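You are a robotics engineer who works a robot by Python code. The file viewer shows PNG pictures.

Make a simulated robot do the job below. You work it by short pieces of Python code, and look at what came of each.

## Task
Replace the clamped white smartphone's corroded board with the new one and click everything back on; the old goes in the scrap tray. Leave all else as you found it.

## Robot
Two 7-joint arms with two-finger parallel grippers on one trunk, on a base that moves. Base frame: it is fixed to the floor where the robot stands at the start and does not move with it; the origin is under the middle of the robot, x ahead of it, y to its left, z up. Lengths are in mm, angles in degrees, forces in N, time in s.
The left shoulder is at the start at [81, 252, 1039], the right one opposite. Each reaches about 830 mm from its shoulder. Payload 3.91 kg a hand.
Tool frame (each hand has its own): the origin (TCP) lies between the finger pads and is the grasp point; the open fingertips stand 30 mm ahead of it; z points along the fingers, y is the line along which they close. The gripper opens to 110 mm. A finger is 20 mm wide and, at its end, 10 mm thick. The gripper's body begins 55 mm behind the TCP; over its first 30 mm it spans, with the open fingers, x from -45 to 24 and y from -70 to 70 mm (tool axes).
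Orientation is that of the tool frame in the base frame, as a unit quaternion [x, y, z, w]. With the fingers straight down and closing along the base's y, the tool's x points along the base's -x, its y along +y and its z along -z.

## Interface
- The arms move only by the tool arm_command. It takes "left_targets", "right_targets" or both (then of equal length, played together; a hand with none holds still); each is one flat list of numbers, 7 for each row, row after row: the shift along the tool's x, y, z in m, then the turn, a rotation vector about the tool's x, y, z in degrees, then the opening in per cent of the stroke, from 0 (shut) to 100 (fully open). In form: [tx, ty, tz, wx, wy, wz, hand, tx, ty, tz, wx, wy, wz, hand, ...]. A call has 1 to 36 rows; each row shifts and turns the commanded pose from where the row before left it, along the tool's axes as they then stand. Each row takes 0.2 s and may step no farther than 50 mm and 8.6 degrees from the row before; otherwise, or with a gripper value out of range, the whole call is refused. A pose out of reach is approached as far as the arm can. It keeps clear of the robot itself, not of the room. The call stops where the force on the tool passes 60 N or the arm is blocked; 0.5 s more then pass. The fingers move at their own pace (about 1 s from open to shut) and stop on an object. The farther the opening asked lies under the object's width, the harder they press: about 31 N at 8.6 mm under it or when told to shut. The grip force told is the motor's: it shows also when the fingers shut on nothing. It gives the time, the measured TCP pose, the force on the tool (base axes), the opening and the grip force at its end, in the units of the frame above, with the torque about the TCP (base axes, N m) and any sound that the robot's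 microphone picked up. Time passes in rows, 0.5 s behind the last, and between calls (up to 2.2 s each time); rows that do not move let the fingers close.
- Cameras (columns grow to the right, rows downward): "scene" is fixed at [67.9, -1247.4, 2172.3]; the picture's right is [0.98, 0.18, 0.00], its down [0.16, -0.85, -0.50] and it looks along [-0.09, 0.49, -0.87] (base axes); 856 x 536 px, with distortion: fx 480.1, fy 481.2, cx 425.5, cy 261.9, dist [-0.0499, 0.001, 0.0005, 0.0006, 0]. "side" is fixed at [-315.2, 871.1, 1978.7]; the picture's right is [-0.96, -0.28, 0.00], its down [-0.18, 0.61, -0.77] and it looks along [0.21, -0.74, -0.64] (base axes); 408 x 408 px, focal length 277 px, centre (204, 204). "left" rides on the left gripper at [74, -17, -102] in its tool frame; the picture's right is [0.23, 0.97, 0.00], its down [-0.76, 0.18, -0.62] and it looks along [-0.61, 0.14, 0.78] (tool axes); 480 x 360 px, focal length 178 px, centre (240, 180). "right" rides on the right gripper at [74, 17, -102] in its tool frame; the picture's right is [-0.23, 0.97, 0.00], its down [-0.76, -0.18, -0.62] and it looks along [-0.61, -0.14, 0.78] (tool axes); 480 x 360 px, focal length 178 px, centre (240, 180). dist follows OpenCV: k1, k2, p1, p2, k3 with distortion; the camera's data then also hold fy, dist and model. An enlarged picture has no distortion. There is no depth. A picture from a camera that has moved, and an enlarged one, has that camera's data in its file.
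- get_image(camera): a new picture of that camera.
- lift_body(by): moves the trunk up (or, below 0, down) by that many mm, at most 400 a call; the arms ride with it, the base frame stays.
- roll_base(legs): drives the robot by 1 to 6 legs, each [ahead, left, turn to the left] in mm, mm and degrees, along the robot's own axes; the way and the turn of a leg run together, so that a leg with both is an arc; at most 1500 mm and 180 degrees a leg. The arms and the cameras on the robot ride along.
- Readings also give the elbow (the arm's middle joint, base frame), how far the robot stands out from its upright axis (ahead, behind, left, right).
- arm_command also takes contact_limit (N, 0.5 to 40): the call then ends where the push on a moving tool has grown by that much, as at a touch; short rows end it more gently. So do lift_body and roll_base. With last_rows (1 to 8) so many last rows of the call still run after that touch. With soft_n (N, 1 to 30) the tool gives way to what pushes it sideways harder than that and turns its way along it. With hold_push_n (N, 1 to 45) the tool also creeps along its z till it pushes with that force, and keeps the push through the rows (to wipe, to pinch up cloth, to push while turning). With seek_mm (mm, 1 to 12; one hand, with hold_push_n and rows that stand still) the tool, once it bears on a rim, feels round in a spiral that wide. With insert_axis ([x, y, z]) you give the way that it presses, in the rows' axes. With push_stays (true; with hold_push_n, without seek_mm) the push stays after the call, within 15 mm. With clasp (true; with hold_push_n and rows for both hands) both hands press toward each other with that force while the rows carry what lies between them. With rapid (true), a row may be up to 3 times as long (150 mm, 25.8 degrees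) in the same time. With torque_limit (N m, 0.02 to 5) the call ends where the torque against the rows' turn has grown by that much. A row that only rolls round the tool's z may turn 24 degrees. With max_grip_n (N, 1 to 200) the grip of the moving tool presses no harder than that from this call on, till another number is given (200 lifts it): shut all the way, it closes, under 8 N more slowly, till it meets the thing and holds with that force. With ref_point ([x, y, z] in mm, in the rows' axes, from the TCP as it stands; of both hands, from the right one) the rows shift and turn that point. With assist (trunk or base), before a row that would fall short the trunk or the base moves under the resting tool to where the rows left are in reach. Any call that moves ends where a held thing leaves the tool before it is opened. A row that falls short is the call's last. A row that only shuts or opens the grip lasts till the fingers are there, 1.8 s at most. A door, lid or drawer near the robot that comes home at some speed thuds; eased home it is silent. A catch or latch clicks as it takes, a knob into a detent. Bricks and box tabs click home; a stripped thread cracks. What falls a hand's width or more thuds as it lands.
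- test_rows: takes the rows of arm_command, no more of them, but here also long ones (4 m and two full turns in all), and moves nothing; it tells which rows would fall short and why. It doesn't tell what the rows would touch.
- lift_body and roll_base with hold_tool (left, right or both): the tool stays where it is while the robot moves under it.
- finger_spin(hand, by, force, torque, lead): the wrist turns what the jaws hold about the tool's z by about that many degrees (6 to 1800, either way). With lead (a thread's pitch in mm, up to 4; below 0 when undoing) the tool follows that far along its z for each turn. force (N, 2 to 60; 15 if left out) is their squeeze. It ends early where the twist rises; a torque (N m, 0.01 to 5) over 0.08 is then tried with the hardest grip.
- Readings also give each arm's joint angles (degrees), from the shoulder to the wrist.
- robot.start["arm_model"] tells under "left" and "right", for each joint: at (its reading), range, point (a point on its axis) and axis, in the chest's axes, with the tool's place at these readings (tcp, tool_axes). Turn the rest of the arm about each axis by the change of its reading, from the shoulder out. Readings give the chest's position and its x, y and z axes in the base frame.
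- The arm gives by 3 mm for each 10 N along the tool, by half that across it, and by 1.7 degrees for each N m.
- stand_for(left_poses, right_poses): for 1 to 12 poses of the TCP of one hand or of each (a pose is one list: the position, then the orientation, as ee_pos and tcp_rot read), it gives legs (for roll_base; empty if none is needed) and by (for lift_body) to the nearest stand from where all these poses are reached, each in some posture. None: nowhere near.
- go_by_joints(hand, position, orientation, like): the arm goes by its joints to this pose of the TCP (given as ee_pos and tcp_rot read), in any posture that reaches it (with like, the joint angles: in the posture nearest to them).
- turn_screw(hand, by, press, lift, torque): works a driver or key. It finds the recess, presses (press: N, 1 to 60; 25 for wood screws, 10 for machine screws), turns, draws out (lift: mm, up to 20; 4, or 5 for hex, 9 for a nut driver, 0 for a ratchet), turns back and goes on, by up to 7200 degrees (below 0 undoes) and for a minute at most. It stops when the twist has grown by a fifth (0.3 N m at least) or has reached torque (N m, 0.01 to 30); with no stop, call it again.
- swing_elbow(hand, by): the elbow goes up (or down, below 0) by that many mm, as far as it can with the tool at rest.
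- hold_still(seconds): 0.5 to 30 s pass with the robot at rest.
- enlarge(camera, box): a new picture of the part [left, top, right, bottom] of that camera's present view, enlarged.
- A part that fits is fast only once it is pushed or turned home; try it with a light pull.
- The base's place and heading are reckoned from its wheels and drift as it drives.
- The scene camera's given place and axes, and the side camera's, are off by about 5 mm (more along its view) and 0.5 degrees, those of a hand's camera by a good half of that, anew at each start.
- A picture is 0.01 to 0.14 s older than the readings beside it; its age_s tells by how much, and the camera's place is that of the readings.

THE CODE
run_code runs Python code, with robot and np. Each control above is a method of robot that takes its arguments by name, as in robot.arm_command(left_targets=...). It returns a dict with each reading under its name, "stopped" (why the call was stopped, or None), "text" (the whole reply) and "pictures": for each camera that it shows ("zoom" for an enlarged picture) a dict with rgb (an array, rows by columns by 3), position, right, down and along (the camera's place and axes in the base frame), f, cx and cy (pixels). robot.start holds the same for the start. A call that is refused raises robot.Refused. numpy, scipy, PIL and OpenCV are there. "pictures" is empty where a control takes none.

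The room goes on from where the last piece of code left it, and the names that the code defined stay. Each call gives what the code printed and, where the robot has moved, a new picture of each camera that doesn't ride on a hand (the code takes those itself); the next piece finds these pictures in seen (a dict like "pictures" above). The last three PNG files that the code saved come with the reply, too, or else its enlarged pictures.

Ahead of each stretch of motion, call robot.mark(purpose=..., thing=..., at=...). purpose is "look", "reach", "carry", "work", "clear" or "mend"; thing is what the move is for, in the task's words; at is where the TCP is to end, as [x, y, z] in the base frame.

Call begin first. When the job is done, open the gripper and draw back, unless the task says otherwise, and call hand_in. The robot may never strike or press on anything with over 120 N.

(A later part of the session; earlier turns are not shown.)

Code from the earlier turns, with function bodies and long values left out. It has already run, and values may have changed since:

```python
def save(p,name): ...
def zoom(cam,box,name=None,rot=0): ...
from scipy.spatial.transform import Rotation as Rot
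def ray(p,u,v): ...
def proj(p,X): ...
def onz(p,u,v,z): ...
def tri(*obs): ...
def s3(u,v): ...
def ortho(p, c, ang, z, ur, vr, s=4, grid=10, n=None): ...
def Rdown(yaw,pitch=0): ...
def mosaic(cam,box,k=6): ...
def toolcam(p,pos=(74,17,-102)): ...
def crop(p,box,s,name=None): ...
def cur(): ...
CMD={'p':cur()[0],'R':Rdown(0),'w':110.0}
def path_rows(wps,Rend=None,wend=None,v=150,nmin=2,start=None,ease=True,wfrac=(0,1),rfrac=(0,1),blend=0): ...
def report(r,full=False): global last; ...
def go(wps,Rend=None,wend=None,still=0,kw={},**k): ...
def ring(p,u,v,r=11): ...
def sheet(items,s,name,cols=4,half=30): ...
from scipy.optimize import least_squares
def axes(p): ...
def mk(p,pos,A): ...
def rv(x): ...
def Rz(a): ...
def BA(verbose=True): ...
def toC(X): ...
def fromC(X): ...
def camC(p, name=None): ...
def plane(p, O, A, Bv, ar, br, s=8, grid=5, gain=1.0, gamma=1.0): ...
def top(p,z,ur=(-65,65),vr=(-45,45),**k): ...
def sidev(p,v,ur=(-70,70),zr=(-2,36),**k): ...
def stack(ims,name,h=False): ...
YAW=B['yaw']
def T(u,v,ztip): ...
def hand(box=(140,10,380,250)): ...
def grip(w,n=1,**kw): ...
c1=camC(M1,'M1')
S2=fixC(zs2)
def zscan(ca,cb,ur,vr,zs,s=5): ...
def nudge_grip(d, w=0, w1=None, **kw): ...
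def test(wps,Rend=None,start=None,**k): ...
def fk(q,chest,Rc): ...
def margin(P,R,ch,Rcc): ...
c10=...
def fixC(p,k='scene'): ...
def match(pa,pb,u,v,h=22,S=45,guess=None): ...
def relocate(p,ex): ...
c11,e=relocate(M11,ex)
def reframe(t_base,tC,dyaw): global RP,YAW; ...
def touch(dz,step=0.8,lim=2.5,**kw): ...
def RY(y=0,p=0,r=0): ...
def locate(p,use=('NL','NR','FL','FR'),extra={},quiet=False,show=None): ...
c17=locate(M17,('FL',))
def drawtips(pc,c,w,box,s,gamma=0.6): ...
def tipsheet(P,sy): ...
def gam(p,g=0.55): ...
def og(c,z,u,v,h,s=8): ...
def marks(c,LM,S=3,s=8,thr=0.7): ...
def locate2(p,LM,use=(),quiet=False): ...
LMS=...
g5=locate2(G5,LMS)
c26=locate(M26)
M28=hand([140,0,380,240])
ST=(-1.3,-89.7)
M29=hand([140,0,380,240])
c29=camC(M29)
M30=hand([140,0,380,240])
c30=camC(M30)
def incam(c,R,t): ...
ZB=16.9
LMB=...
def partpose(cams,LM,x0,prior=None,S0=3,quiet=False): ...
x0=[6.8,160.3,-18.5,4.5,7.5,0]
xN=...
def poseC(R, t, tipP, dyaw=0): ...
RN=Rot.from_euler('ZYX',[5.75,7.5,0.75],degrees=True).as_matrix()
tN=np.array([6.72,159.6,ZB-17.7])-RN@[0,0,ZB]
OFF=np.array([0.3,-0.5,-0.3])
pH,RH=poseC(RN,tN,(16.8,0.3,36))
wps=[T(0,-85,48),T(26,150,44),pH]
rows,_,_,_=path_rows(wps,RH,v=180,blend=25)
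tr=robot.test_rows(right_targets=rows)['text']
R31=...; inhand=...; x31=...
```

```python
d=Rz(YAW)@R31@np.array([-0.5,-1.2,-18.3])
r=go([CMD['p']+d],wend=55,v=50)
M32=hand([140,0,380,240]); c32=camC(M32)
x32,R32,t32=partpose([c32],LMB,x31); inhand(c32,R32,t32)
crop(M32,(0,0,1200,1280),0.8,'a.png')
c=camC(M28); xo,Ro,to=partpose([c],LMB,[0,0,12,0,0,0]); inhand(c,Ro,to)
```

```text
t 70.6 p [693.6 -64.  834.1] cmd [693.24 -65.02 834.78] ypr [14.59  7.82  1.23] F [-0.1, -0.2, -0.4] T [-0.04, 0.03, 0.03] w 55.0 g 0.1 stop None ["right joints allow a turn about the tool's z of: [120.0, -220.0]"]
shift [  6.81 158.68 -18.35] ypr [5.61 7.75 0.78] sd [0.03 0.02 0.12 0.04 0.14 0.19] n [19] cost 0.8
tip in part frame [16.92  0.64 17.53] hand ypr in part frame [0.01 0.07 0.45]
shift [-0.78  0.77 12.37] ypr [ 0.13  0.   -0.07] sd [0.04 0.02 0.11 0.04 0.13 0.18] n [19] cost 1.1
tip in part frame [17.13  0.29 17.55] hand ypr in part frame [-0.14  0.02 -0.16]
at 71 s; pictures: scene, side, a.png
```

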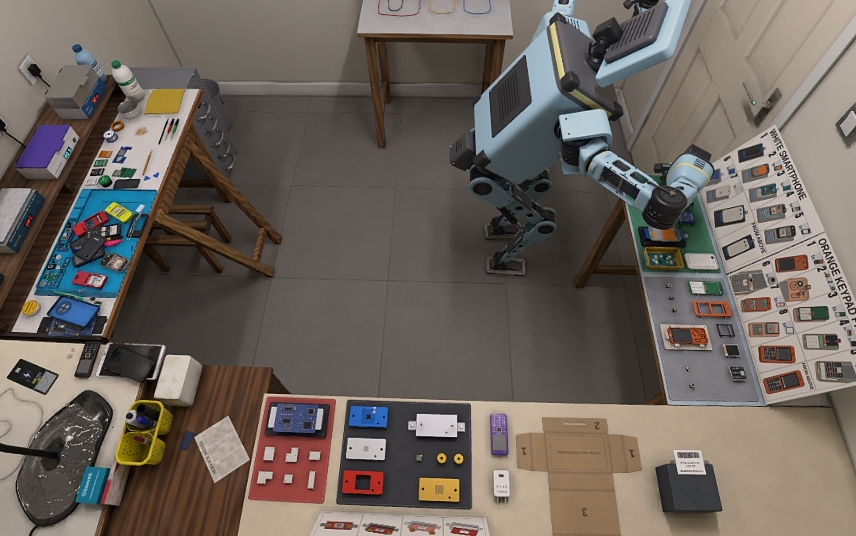

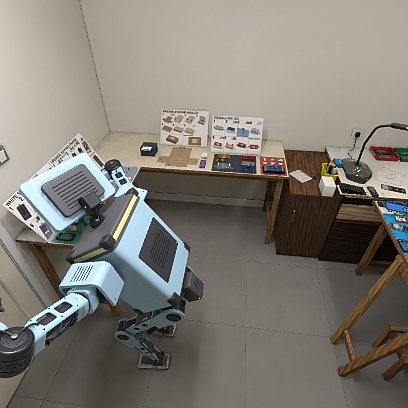

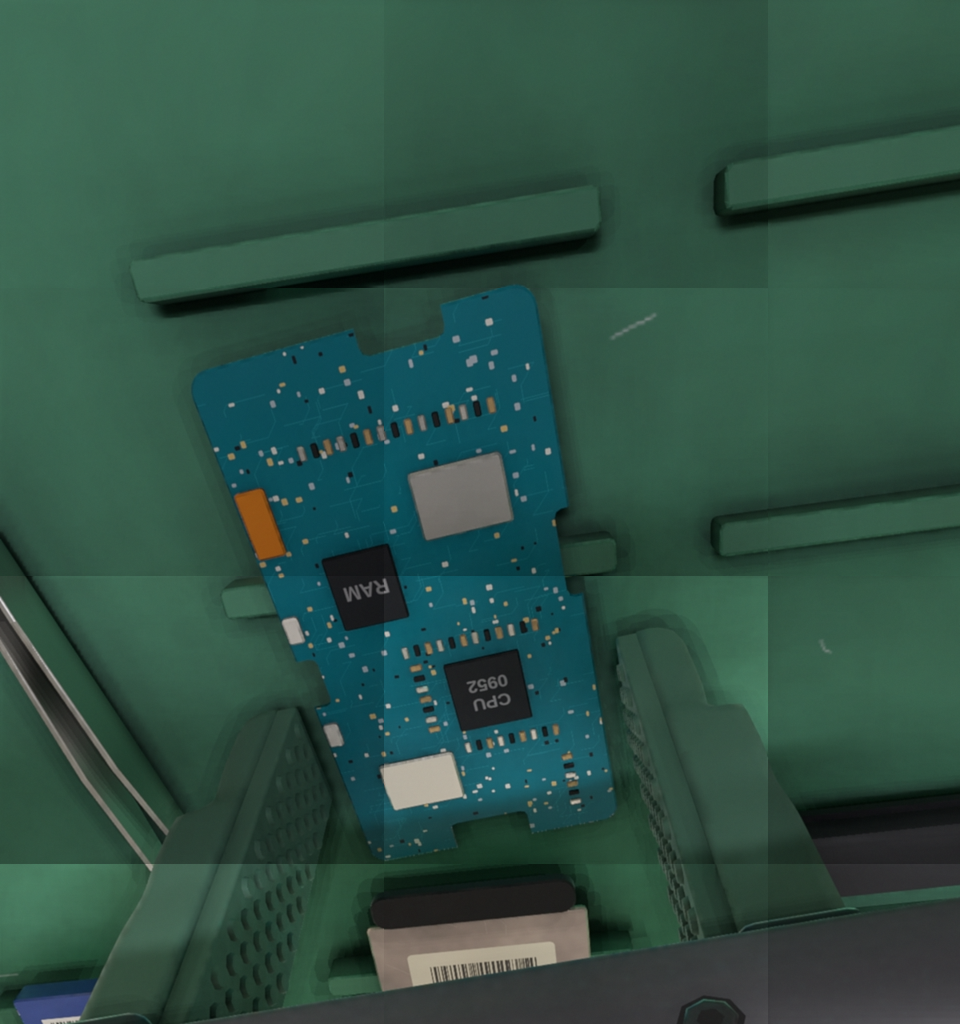

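```python
nudge_grip(R32@np.array([0,-0.2,0.75]),0)
G7=hand([140,0,380,240]); g7=camC(G7)
x7,R7,t7=partpose([g7],LMB,x32); inhand(g7,R7,t7)
crop(G7,(0,0,1200,1280),0.8,'a.png')
```

```text
t 71.7 p [694.5 -65.1 836. ] cmd [693.39 -65.19 835.52] ypr [14.58  7.83  1.12] F [0.4, 0.1, 0.9] T [0.0, 0.0, 0.04] w 47.9 g 31.1 stop None ["right joints allow a turn about the tool's z of: [120.0, -220.0]"]
shift [  7.36 157.69 -16.92] ypr [5.77 7.81 0.69] sd [0.03 0.02 0.12 0.04 0.14 0.19] n [19] cost 0.9
tip in part frame [16.99  0.28 18.04] hand ypr in part frame [-0.15  0.02  0.44]
at 72 s; pictures: scene, side, a.png
```

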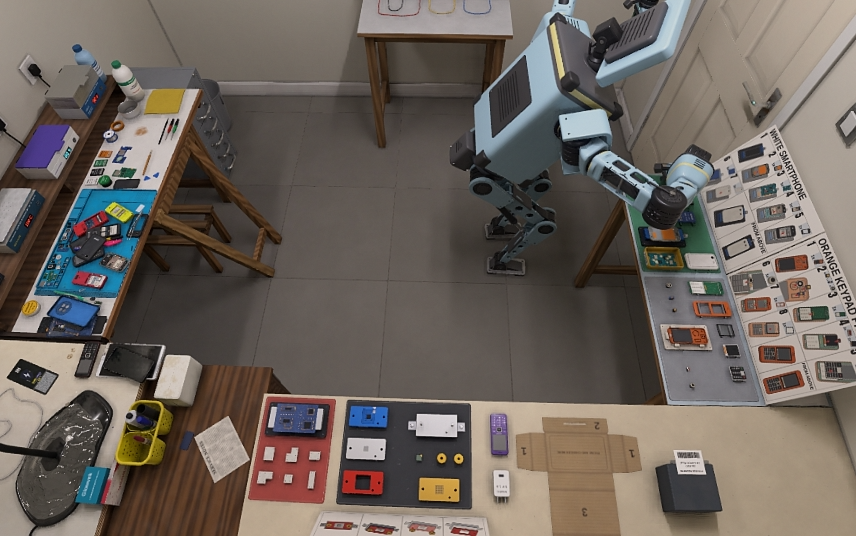

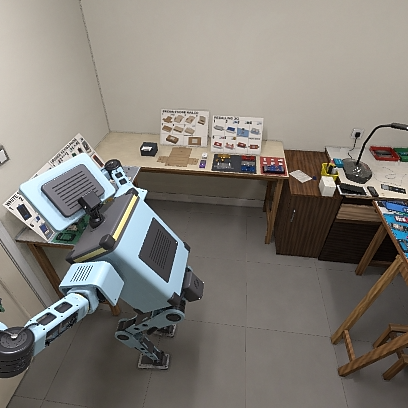

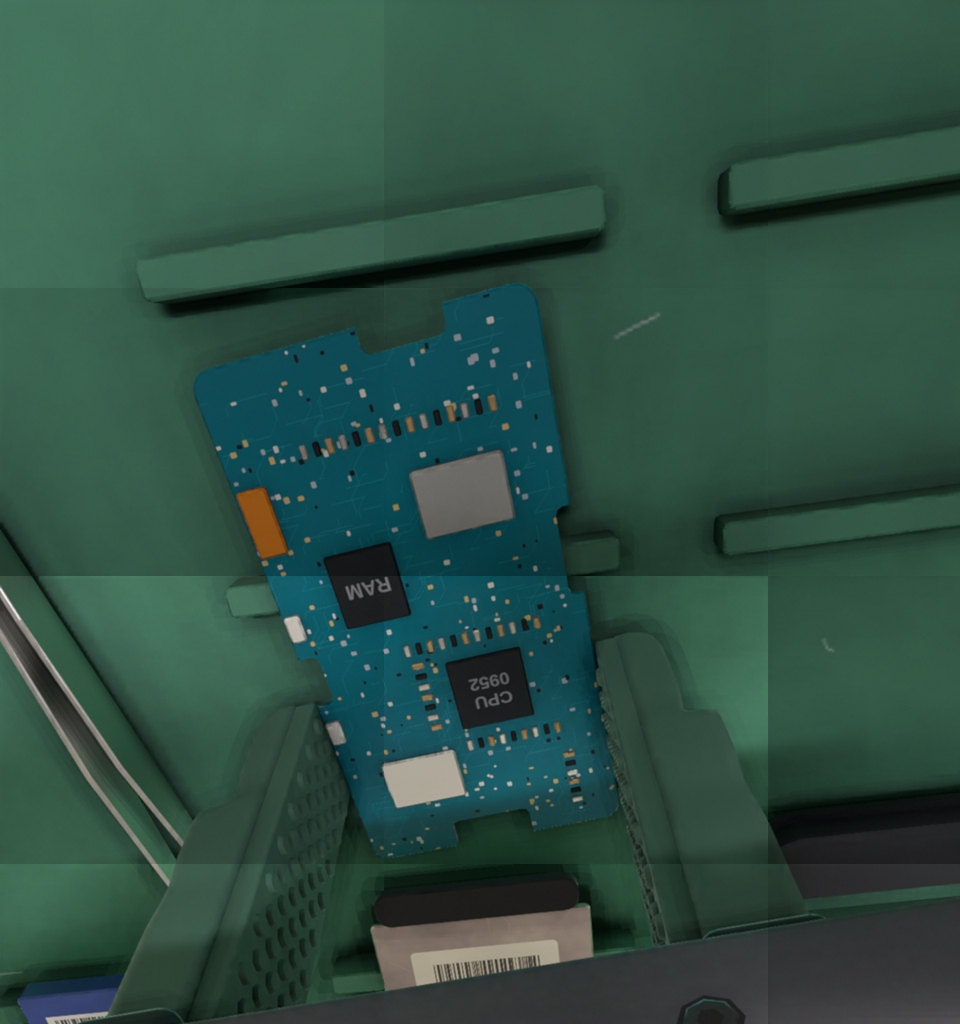

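```python
zs20=zoom('scene',[630,205,710,265],'b.png')
robot.mark(purpose='carry',thing='new board',at=T(17,0.3,18).tolist())
OFF=np.array([0.2,-0.5,-0.3])
p0=CMD['p'].copy()
r=go([p0+Rz(YAW)@[-2,0,52],T(17,4,42),T(17,0.28,23.5)],RY(-0.15,0,0.25),v=140,blend=20,rfrac=(0.15,0.8))
M33=hand([140,0,380,240]); c33=locate(M33,('NL','NR'))
x33,R33,t33=partpose([c33],LMB,[0,0,5.5,0,0,0]); inhand(c33,R33,t33)
crop(M33,(100,100,1000,1180),1.0,'a.png')
```

```text
t 74.7 p [ 708.8 -223.7  859.8] cmd [ 708.28 -224.63  860.68] ypr [8.6  0.07 0.58] F [0.2, 0.7, 0.5] T [0.0, 0.01, 0.02] w 47.9 g 30.7 stop None ["right joints allow a turn about the tool's z of: [130.0, -200.0]"]
tip [17.29  1.51 22.57] ypr [-0.17  0.08  0.6 ] corr [-0.54  0.52  0.25  0.02  0.01  0.19] cost 3.3 ['NL', 'NR'] | tip-cmd [ 0.17  1.62 -0.63]
shift [0.3  1.23 4.54] ypr [-0.01  0.09  0.13] sd [0.04 0.02 0.11 0.04 0.14 0.18] n [19] cost 0.3
tip in part frame [16.98  0.28 18.05] hand ypr in part frame [-0.16 -0.01  0.48]
at 75 s; pictures: scene, side, b.png, a.png
```

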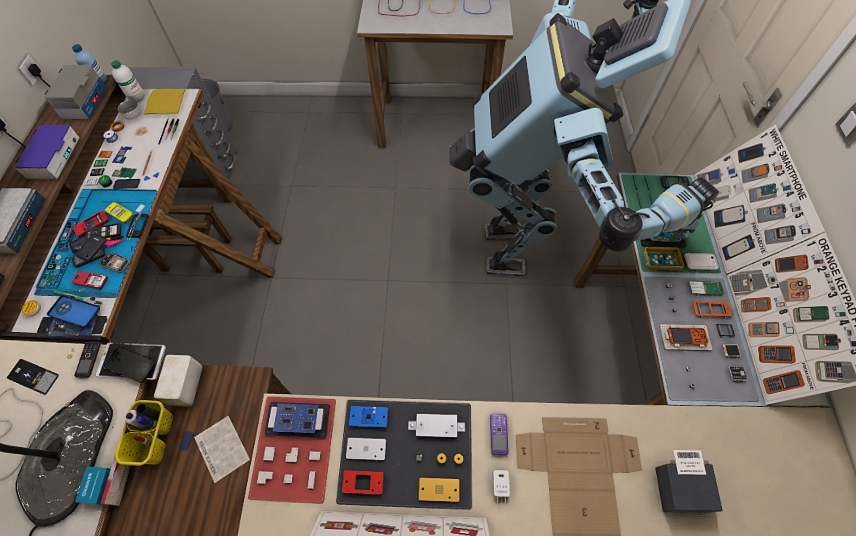

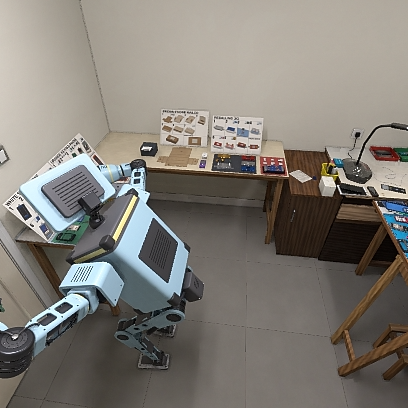

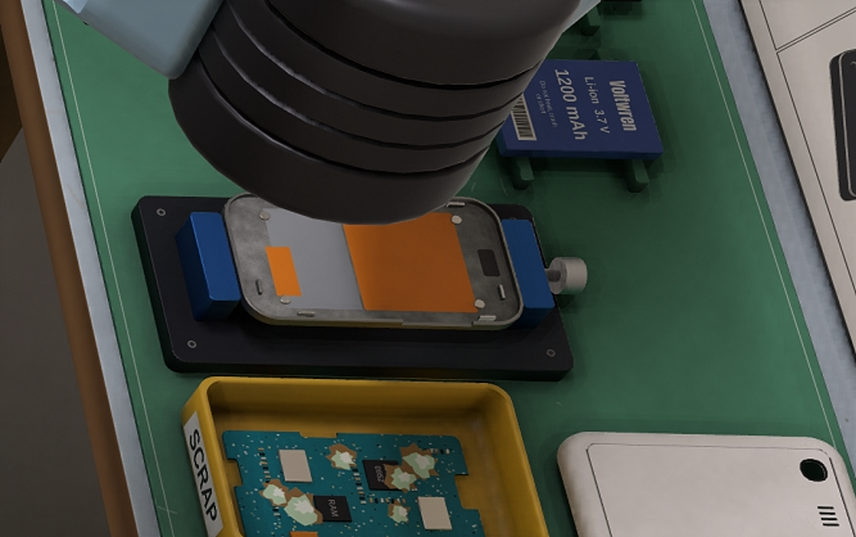

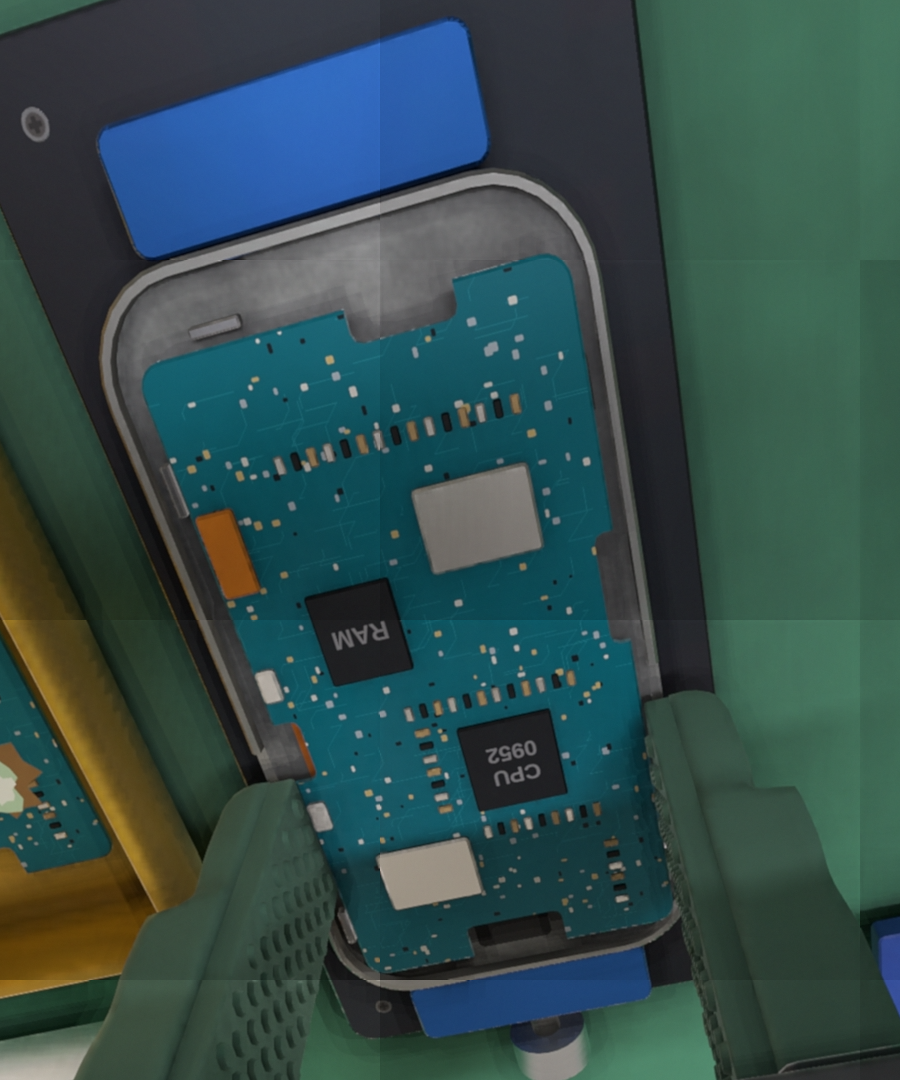

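```python
def shift(d,v=12,**k): return go([CMD['p']+Rz(YAW)@np.array(d,float)],v=v,**k)
r=shift([-0.3,-1.2,-2.6])
M34=hand([140,0,380,240]); c34=locate(M34,('NL','NR'))
x34,R34,t34=partpose([c34],LMB,[0,0,2,0,0,0]); inhand(c34,R34,t34)
crop(M34,(100,100,1000,1180),0.9,'a.png')
```

```text
t 75.4 p [ 708.2 -225.7  858. ] cmd [ 708.17 -225.86  858.08] ypr [8.6  0.07 0.58] F [0.0, 0.5, 0.6] T [-0.01, 0.02, 0.02] w 47.9 g 31.7 stop None ["right joints allow a turn about the tool's z of: [130.0, -200.0]"]
tip [16.9  -0.01 20.31] ypr [-0.18  0.07  0.6 ] corr [-0.09  0.96 -0.21  0.02  0.    0.17] cost 3.0 ['NL', 'NR'] | tip-cmd [ 0.08  1.3  -0.29]
shift [-0.08 -0.28  2.28] ypr [-0.03  0.07  0.12] sd [0.04 0.02 0.11 0.04 0.14 0.18] n [19] cost 0.2
tip in part frame [16.98  0.28 18.05] hand ypr in part frame [-0.16 -0.01  0.48]
at 75 s; pictures: scene, side, a.png
```

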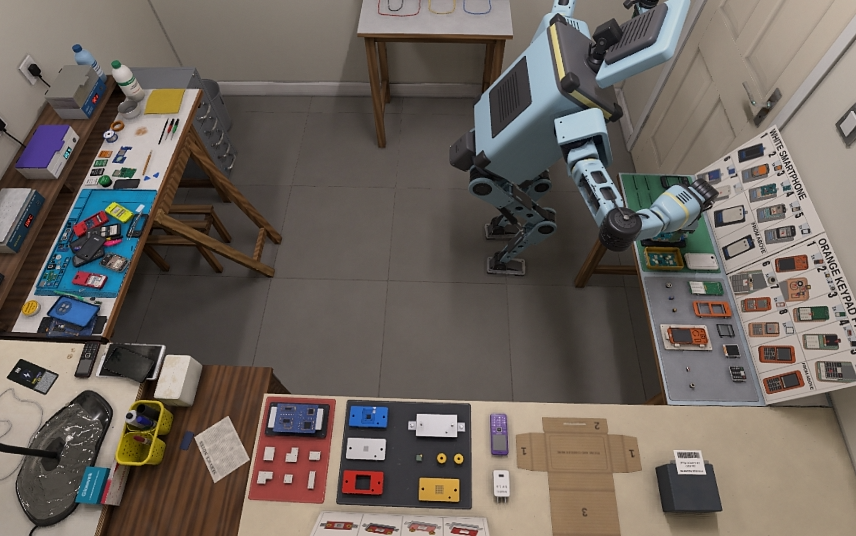

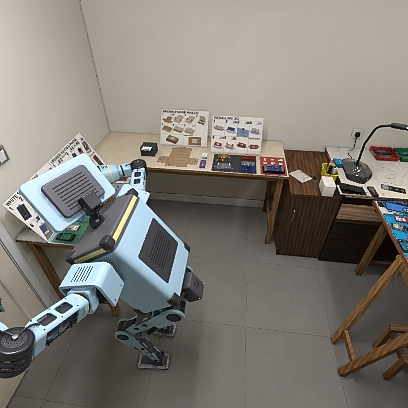

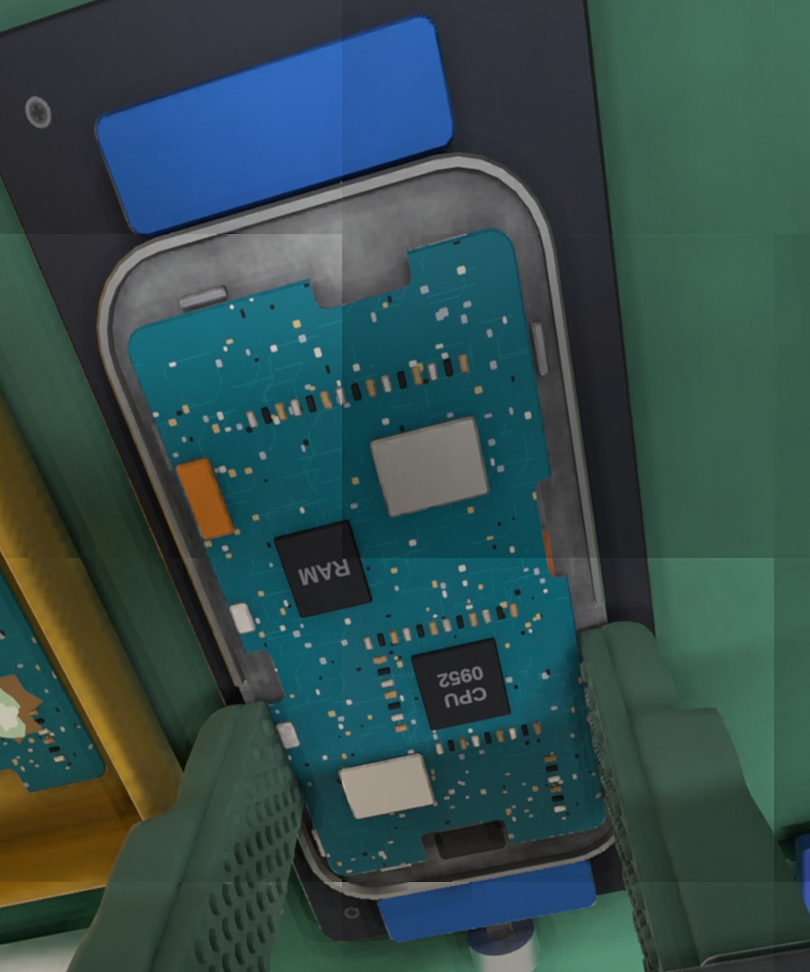

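```python
robot.mark(purpose='work',thing='new board: press home',at=T(17,0.3,18).tolist())
def mean(r): print([l for l in r['text'].split('\n') if 'right_mean' in l])
r=shift([0.05,0.25,-5.6],v=8,still=2); mean(r)
M35=hand([140,0,380,240]); c35=locate(M35,('NL','NR','FR'))
x35,R35,t35=partpose([c35],LMB,[0,0,0,0,0,0]); inhand(c35,R35,t35)
crop(M35,(100,100,1000,1180),0.9,'a.png')
```

```text
t 77.1 p [ 707.4 -224.4  855.1] cmd [ 708.18 -225.61  852.48] ypr [8.6  0.08 0.47] F [-1.7, -0.2, 6.8] T [-0.16, 0.06, -0.06] w 47.9 g 31.0 stop None ["right joints allow a turn about the tool's z of: [130.0, -200.0]", 'heard: snap']
['right_mean force: [-0.8, -0.45, 6.83]']
tip [17.05  0.33 18.14] ypr [-0.26  0.08  0.47] corr [0.8  0.09 0.52 0.01 0.   0.1 ] cost 1.3 ['NL', 'NR'] | tip-cmd [0.18 1.4  3.14]
shift [0.01 0.04 0.1 ] ypr [0.04 0.   0.05] sd [0.04 0.02 0.12 0.04 0.14 0.18] n [19] cost 0.5
tip in part frame [17.04  0.28 18.04] hand ypr in part frame [-0.31  0.08  0.42]
at 77 s; pictures: scene, side, a.png
```

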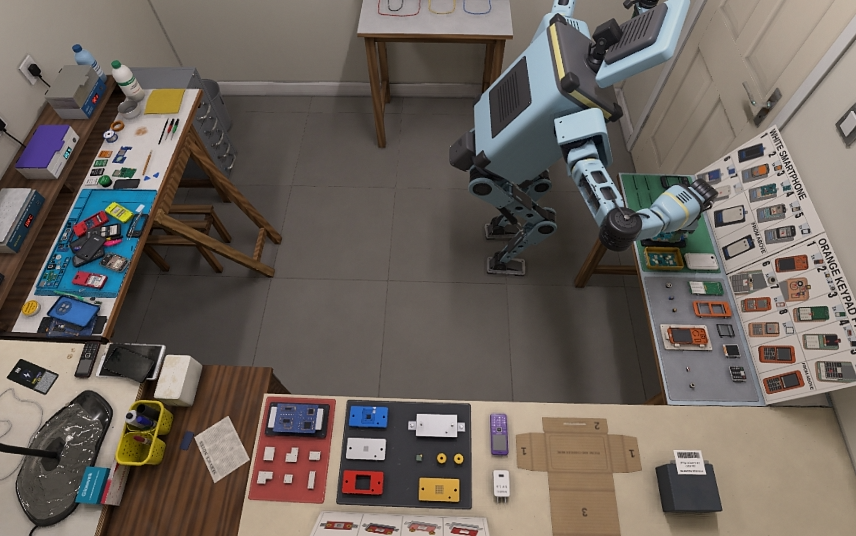

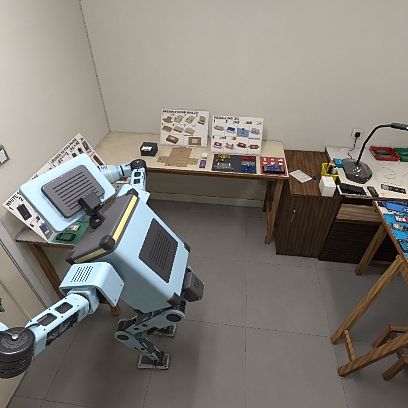

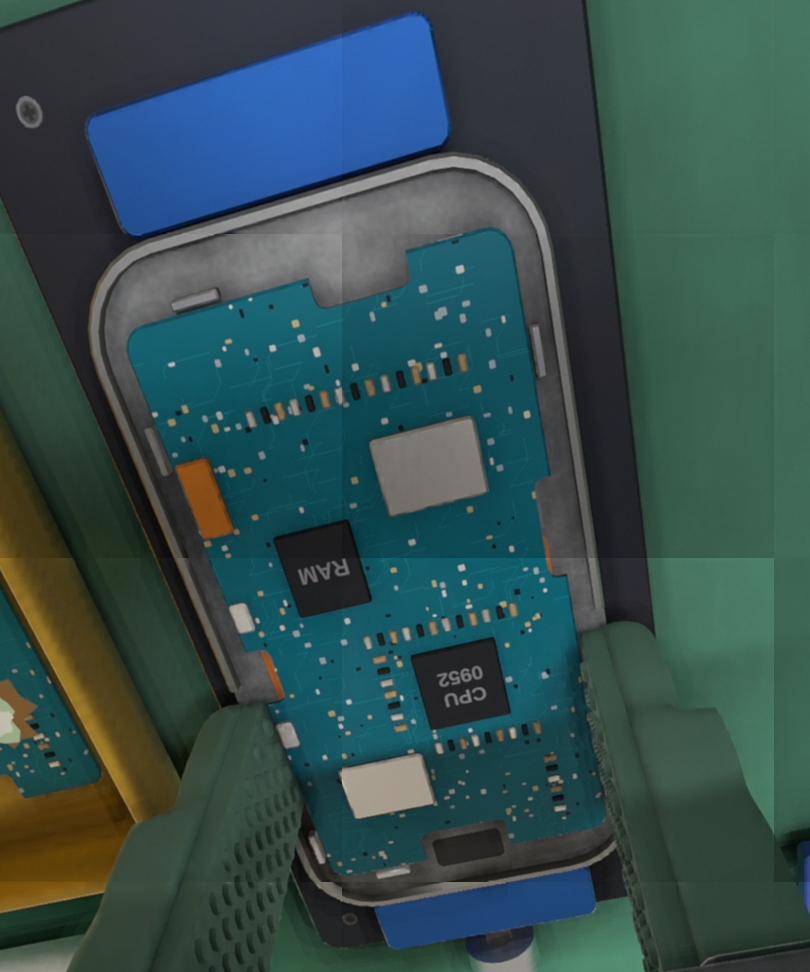

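```python
robot.mark(purpose='work',thing='new board: light pull to check',at=(CMD['p']+[0,0,3.8]).tolist())
r=shift([0,0,3.9],v=10,still=2); mean(r)
M36=hand([140,0,380,240]); c36=locate(M36,('NL','NR','FR'))
x36,R36,t36=partpose([c36],LMB,[0,0,0,0,0,0]); crop(M36,(100,100,1000,1180),0.6,'a.png')
```

```text
t 78.4 p [ 707.4 -224.4  855.2] cmd [ 708.18 -225.61  856.38] ypr [8.6  0.19 0.59] F [-3.2, -0.8, -1.9] T [-0.06, 0.0, -0.04] w 47.9 g 30.9 stop None ["right joints allow a turn about the tool's z of: [130.0, -200.0]"]
['right_mean force: [-2.49, 0.57, -1.95]']
tip [17.11  0.38 17.92] ypr [-0.24  0.31  0.54] corr [ 0.98  0.14  0.2  -0.07  0.12  0.12] cost 5.8 ['NL', 'NR', 'FR'] | tip-cmd [ 0.24  1.45 -0.98]
shift [ 0.05  0.09 -0.09] ypr [0.07 0.14 0.08] sd [0.04 0.02 0.12 0.04 0.14 0.19] n [19] cost 0.4
at 78 s; pictures: scene, side, a.png
```

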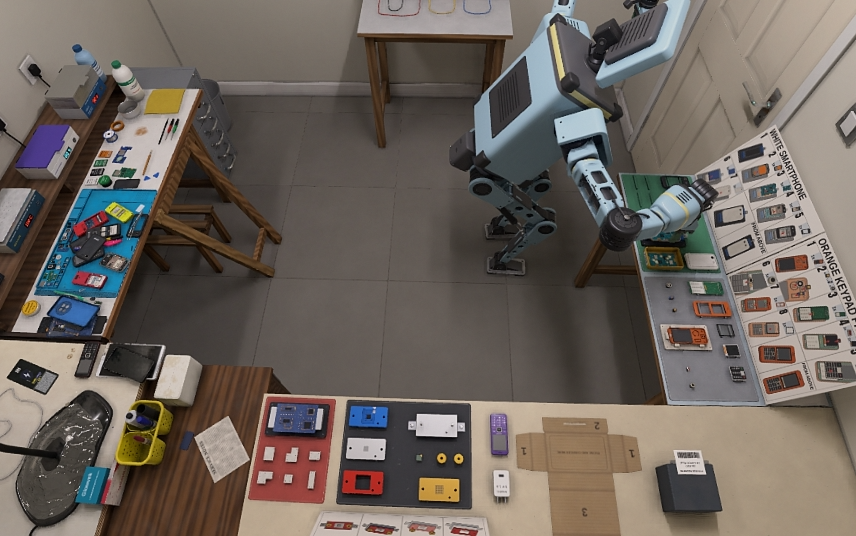

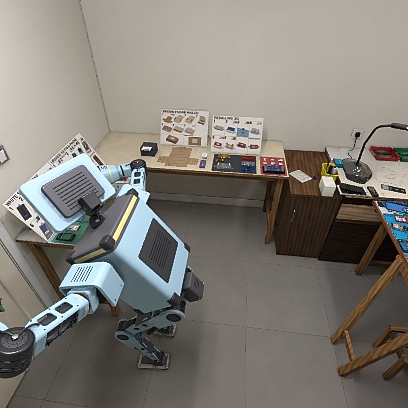

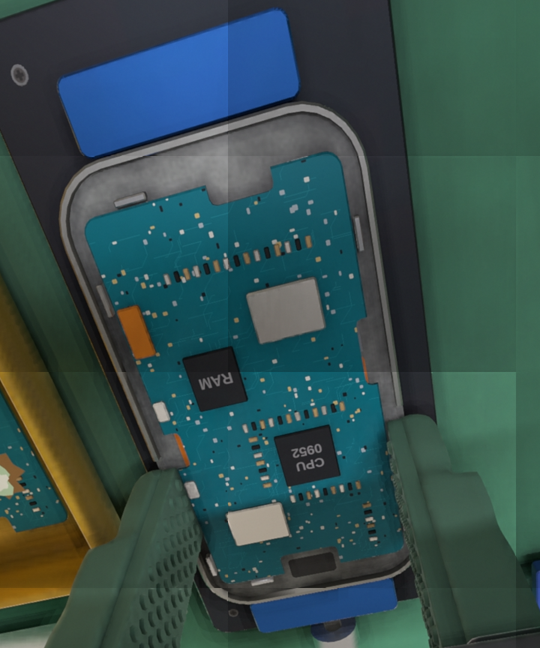

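```python
robot.mark(purpose='clear',thing='new board',at=T(17,0.3,40).tolist())
nudge_grip([0,0,-0.6],55,w1=0)
M37=hand([140,0,380,240]); c37=locate(M37,('NL','NR'))
partpose([c37],LMB,[0,0,0,0,0,0])
robot.mark(purpose='reach',thing='shield plate',at=T(137.8,157.5,2.2).tolist())
OFF=np.array([0,-1.0,0.2])
r=go([T(17,0.3,42),T(137.6,156,34),T(137.8,157.5,9)],RY(0,0,0),wend=50,v=170,blend=22,wfrac=(0.3,0.8))
M38=hand([140,0,380,240]); c38=camC(M38)
x38,R38,t38=partpose([c38],LMS,[102,157.6,-19,0,0,0]); inhand(c38,R38,t38)
crop(M38,(0,0,1200,1280),0.8,'a.png')
```

```text
t 79.1 p [ 709.4 -224.9  855.1] cmd [ 708.18 -225.61  855.78] ypr [8.6  0.19 0.59] F [0.5, -0.5, 0.8] T [0.0, 0.01, 0.04] w 55.0 g 0.1 stop None ["right joints allow a turn about the tool's z of: [130.0, -200.0]"]
tip [18.39 -0.03 17.48] ypr [-0.36  0.18  0.59] corr [ 0.25  0.39 -0.14  0.   -0.   -0.  ] cost 0.2 ['NR'] | tip-cmd [ 1.52  1.03 -0.82]
shift [-0.04 -0.28 -0.65] ypr [-0.06 -0.    0.09] sd [0.04 0.02 0.11 0.04 0.14 0.19] n [19] cost 0.6
t 81.9 p [802.1 -51.5 847.7] cmd [802.91 -51.01 846.68] ypr [8.95 0.11 0.01] F [1.0, 0.6, -1.2] T [0.0, -0.01, 0.03] w 50.2 g 0.1 stop None ["right joints allow a turn about the tool's z of: [120.0, -220.0]"]
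shift [100.38 156.7  -18.13] ypr [ 0.13 -0.08 -0.14] sd [0.05 0.05 0.18 0.08 0.41 0.64] n [8] cost 0.3
tip in part frame [36.35 -0.65 28.3 ] hand ypr in part frame [-0.15  0.2   0.15]
at 82 s; pictures: scene, side, a.png
```

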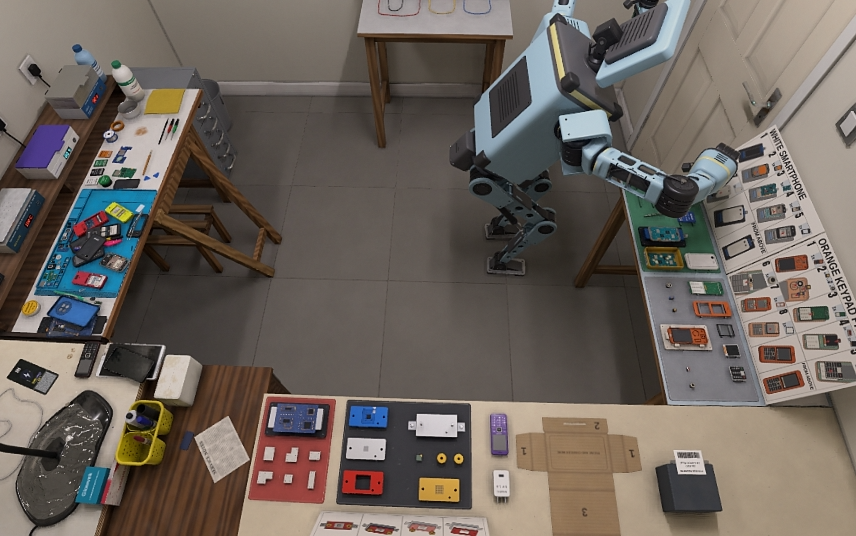

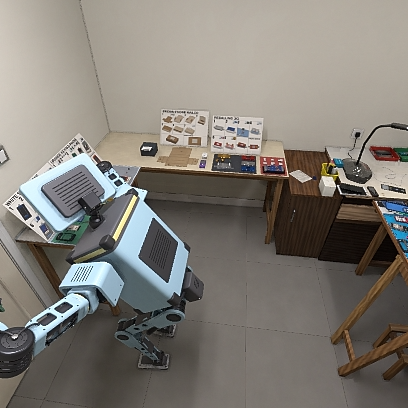

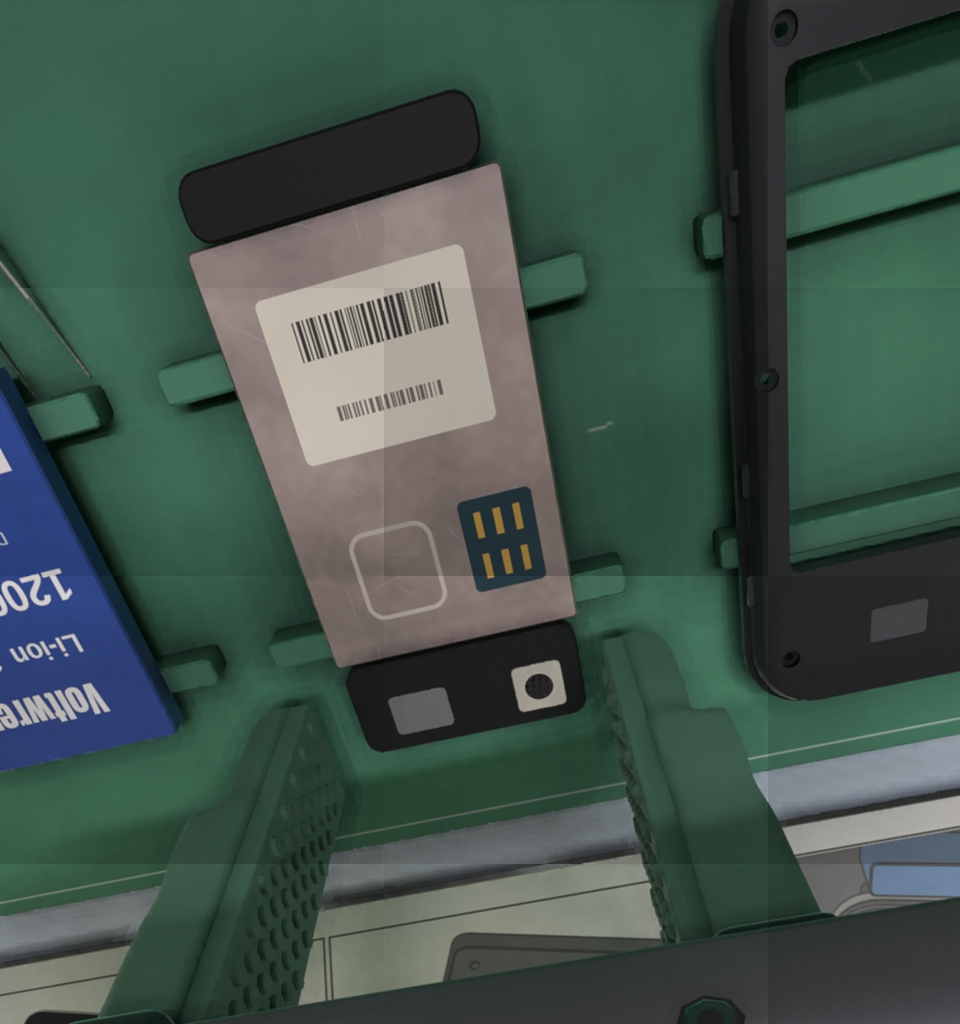

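```python
r=shift([-0.2,0.7,-7.0],v=30,wend=47)
M39=hand([140,0,380,240]); c39=camC(M39)
x39,R39,t39=partpose([c39],LMS,x38); tip,e=inhand(c39,R39,t39)
crop(M39,(0,0,1200,1280),0.5,'a.png')
```

```text
t 82.7 p [802.3 -49.7 840.4] cmd [802.6  -50.35 839.68] ypr [8.95 0.11 0.01] F [0.2, -0.4, 0.0] T [-0.02, 0.0, 0.01] w 47.2 g 0.1 stop None ["right joints allow a turn about the tool's z of: [120.0, -220.0]"]
shift [100.66 157.04 -18.73] ypr [ 0.14 -0.02 -0.04] sd [0.05 0.04 0.17 0.07 0.37 0.58] n [8] cost 0.1
tip in part frame [36.52  0.77 21.64] hand ypr in part frame [-0.16  0.13  0.05]
at 83 s; pictures: scene, side, a.png
```

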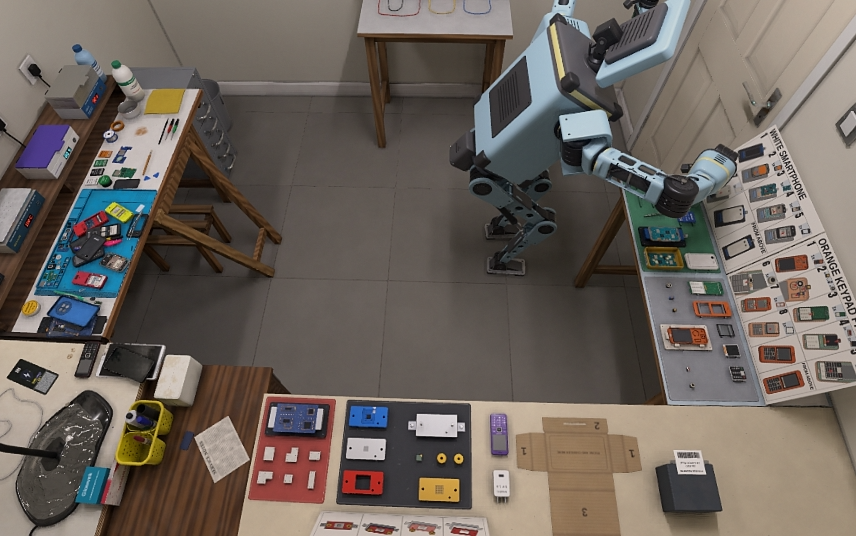

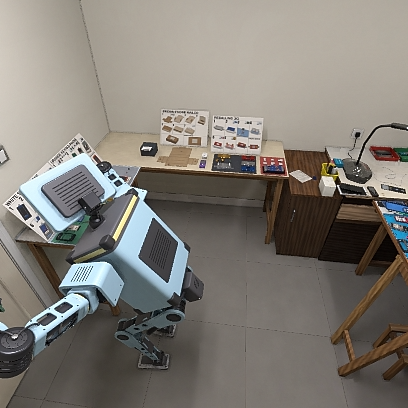

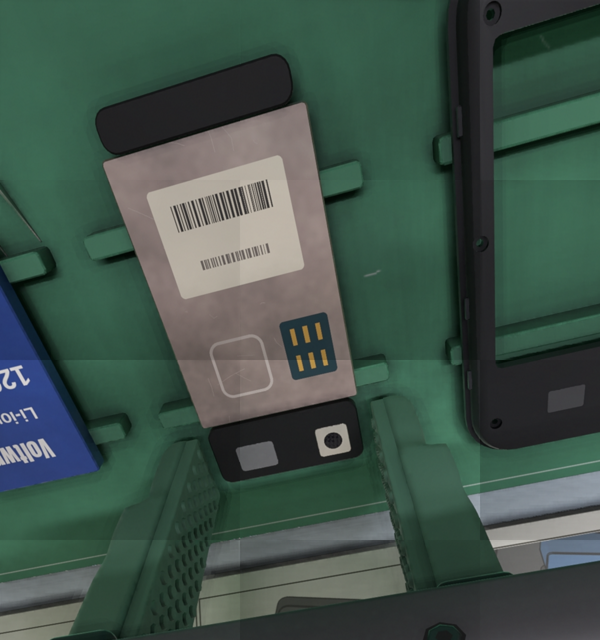

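```python
nudge_grip([-0.3,-0.4,-0.6],0)
G8=hand([140,0,380,240]); g8=camC(G8)
x8,R8,t8=partpose([g8],LMS,x39); tip,e=inhand(g8,R8,t8)
crop(G8,(0,0,1200,1280),0.5,'a.png')
```

```text
t 83.8 p [803.7 -51.  839.5] cmd [802.37 -50.79 839.08] ypr [8.95 0.   0.  ] F [-0.6, 0.6, 0.2] T [0.0, 0.03, 0.0] w 40.8 g 31.2 stop None ["right joints allow a turn about the tool's z of: [120.0, -220.0]"]
shift [101.52 155.84 -18.5 ] ypr [0.5  0.94 0.13] sd [0.05 0.04 0.17 0.07 0.35 0.54] n [8] cost 0.1
tip in part frame [36.84  0.25 21.12] hand ypr in part frame [-0.51 -0.94 -0.13]
at 84 s; pictures: scene, side, a.png
```

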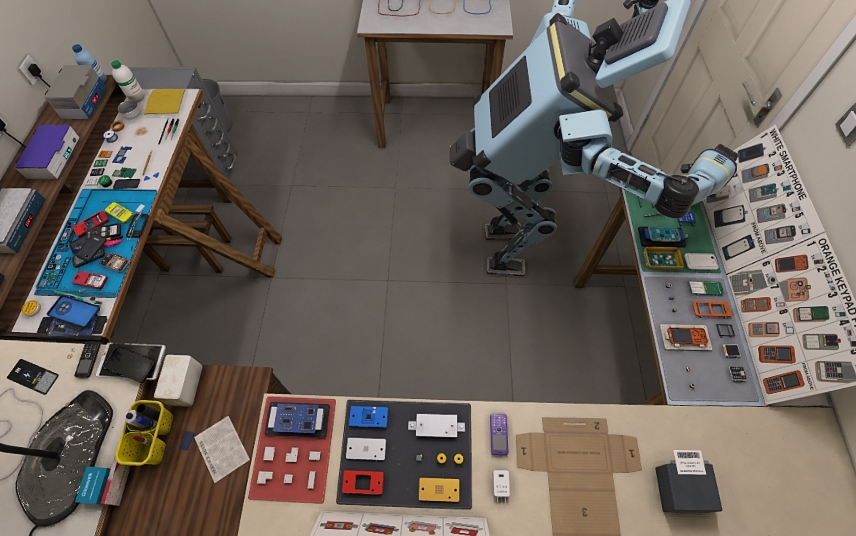

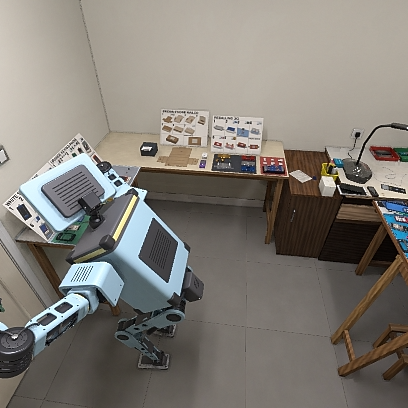

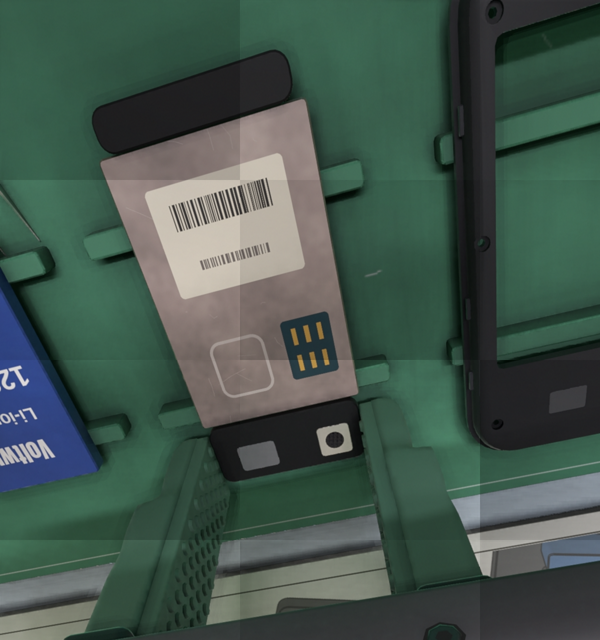

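```python
def handpose(tipP,e,dz=0):
    Rh=RY(*e); tip=fromC(np.array(tipP,float)+[0,0,dz])
    return tip-Rh.apply([0,0,30])+OFF,Rh
OFF=np.array([0.0,-1.2,0.2])
pH,RH=handpose(tip,e+[-0.1,0,-0.2],5)
robot.mark(purpose='carry',thing='shield plate',at=handpose(tip,e)[0].tolist())
p0=CMD['p'].copy()
r=go([p0+[0,0,42],pH+Rz(YAW)@[1,3,18],pH],RH,v=150,blend=20,rfrac=(0.2,0.8))
M40=hand([140,0,380,240])
LM2={'clipL':(g5,-30,26,17,3.5),'rimNL':(g5,-47.5,25.5,16.6,3.5),'rimNR':(g5,-47.5,-25.5,16.6,3.5),'gapL':(g5,5,28.5,16.6,2.5),'gapR':(g5,5,-28.8,16.6,2.5),'jawFR':(g5,60,-19,15.2,3),'jawFL':(g5,60,19,15.2,3),'FR':(g5,67.2,-30.1,0,3.5)}
c40=locate2(M40,LM2)
x40,R40,t40=partpose([c40],LMS,[0,0,5,0,0,0]); inhand(c40,R40,t40)
crop(M40,(0,0,1100,1180),0.9,'a.png')
```

```text
t 86.7 p [ 727.8 -220.6  864.2] cmd [ 727.17 -222.17  863.8 ] ypr [ 8.26 -0.9  -0.29] F [0.3, -0.4, -0.1] T [0.0, 0.02, 0.0] w 40.8 g 30.9 stop None ["right joints allow a turn about the tool's z of: [130.0, -200.0]"]
tip [37.12  1.03 27.96] ypr [-0.48 -1.36  0.29] corr [-0.65  0.09  1.23  0.64 -0.37  0.23] cost 248.4 ['clipL', 'rimNL', 'rimNR', 'gapL', 'gapR', 'jawFR', 'jawFL'] | tip-cmd [0.46 1.96 1.63]
shift [0.3  0.79 6.58] ypr [ 0.04 -0.38  0.48] sd [0.05 0.04 0.17 0.07 0.35 0.54] n [8] cost 0.2
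tip in part frame [36.84  0.25 21.13] hand ypr in part frame [-0.51 -0.98 -0.19]
at 87 s; pictures: scene, side, a.png
```

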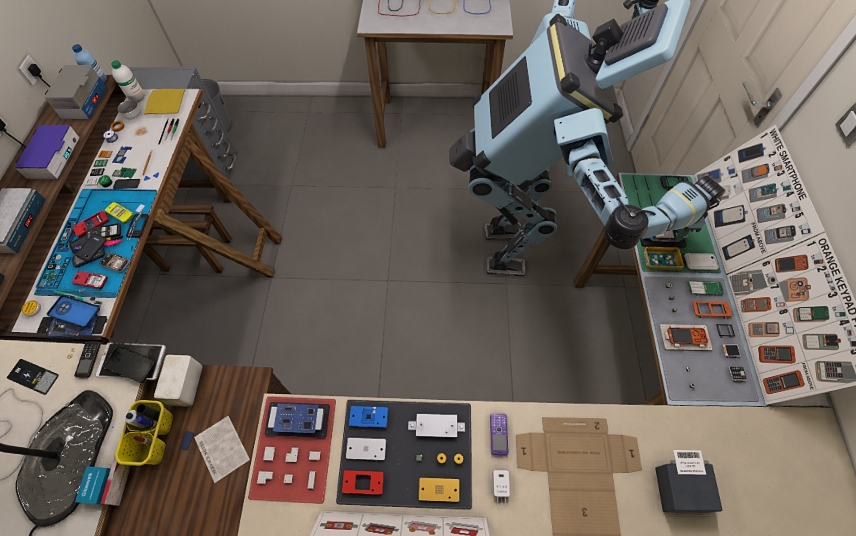

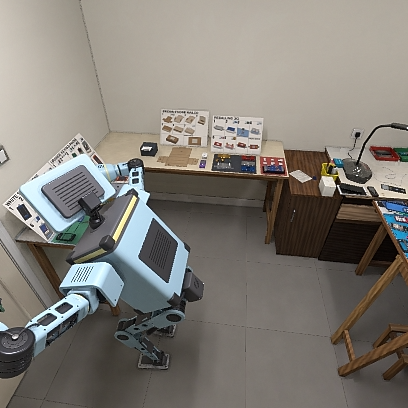

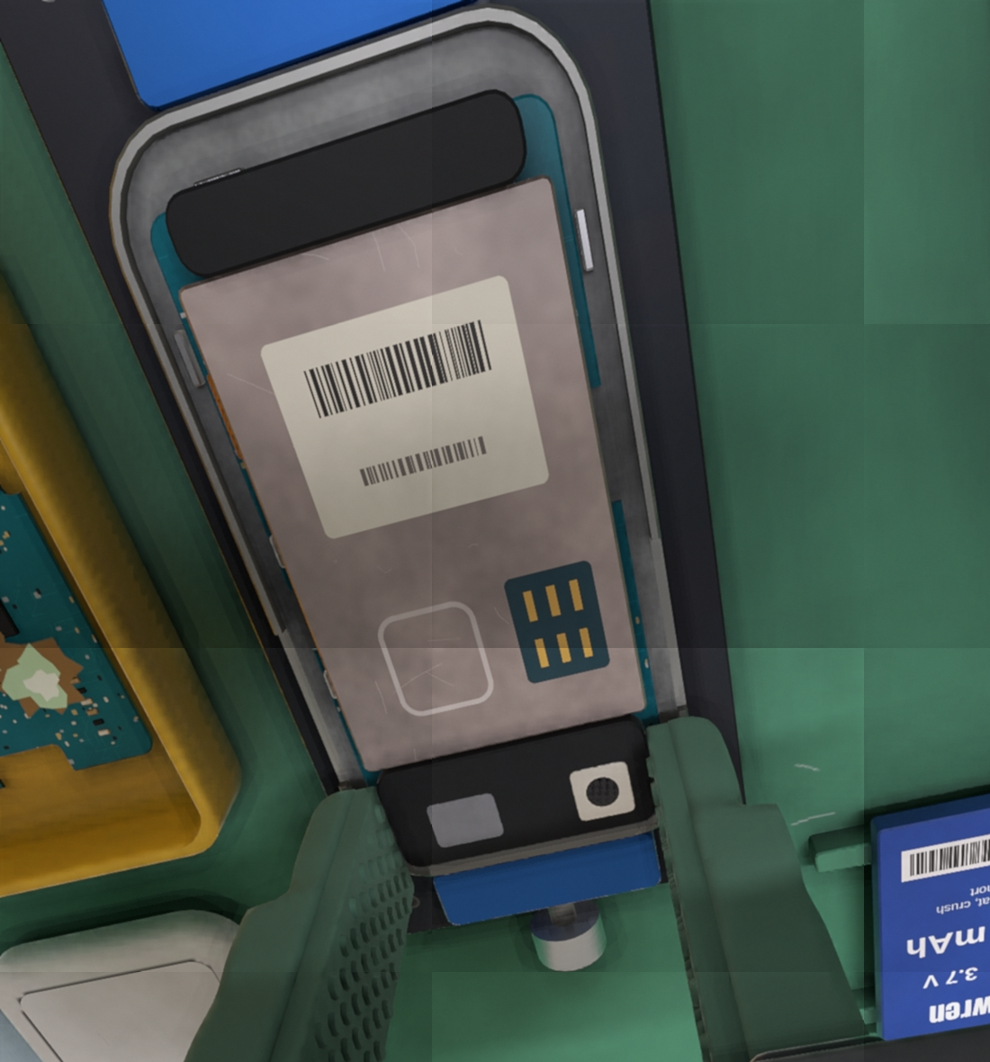

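```python
def locate2(p,LM,use=(),quiet=False):
    c=locate(p,use,quiet=True)
    for it in range(2):
        ex=marks(c,LM,S=3 if it==0 else 1.5 if False else 2)
        while True:
            c=locate(p,use,extra=ex,quiet=True)
            e={n:float(np.linalg.norm(proj(c,X)-uv)) for n,(X,uv,s) in ex.items()}
            if not e or max(e.values())<1.3 or len(ex)<=3: break
            ex.pop(max(e,key=e.get))
    c=locate(p,use,extra=ex,quiet=quiet)
    if not quiet: print('  res',{n:round(v,1) for n,v in e.items()})
    return c
LM2.update({'scr1':(g5,57.5,54,-7.3,3),'scr2':(g5,70,54,-7.3,4),'bcorner':(g5,-42,22.8,16.9,1.6),'bnotch':(g5,-15,24.3,16.9,1.6)})
c40=locate2(M40,LM2)
x40,R40,t40=partpose([c40],LMS,[0,0,5,0,0,0])
stack([top(c40,16.7,(-55,20),(15,33),s=14,gamma=0.6),top(g5,16.7,(-55,20),(15,33),s=14,gamma=0.6),top(c40,16.7,(-55,20),(-33,-15),s=14,gamma=0.6),top(g5,16.7,(-55,20),(-33,-15),s=14,gamma=0.6)],'a.png')
```

```text
tip [37.35  1.09 27.1 ] ypr [-0.59 -1.01 -0.13] corr [-0.28  0.43  0.38  0.18 -0.09  0.11] cost 8.3 ['clipL', 'rimNR', 'gapL', 'gapR', 'jawFR', 'scr1', 'scr2', 'bcorner'] | tip-cmd [0.69 2.02 0.78]
  res {'clipL': 0.2, 'rimNR': 0.0, 'gapL': 0.6, 'gapR': 0.0, 'jawFR': 0.4, 'scr1': 0.9, 'scr2': 0.4, 'bcorner': 0.3}
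shift [0.51 0.89 5.95] ypr [-0.08 -0.04  0.06] sd [0.05 0.04 0.17 0.07 0.35 0.54] n [8] cost 0.2
at 87 s; pictures: a.png
```

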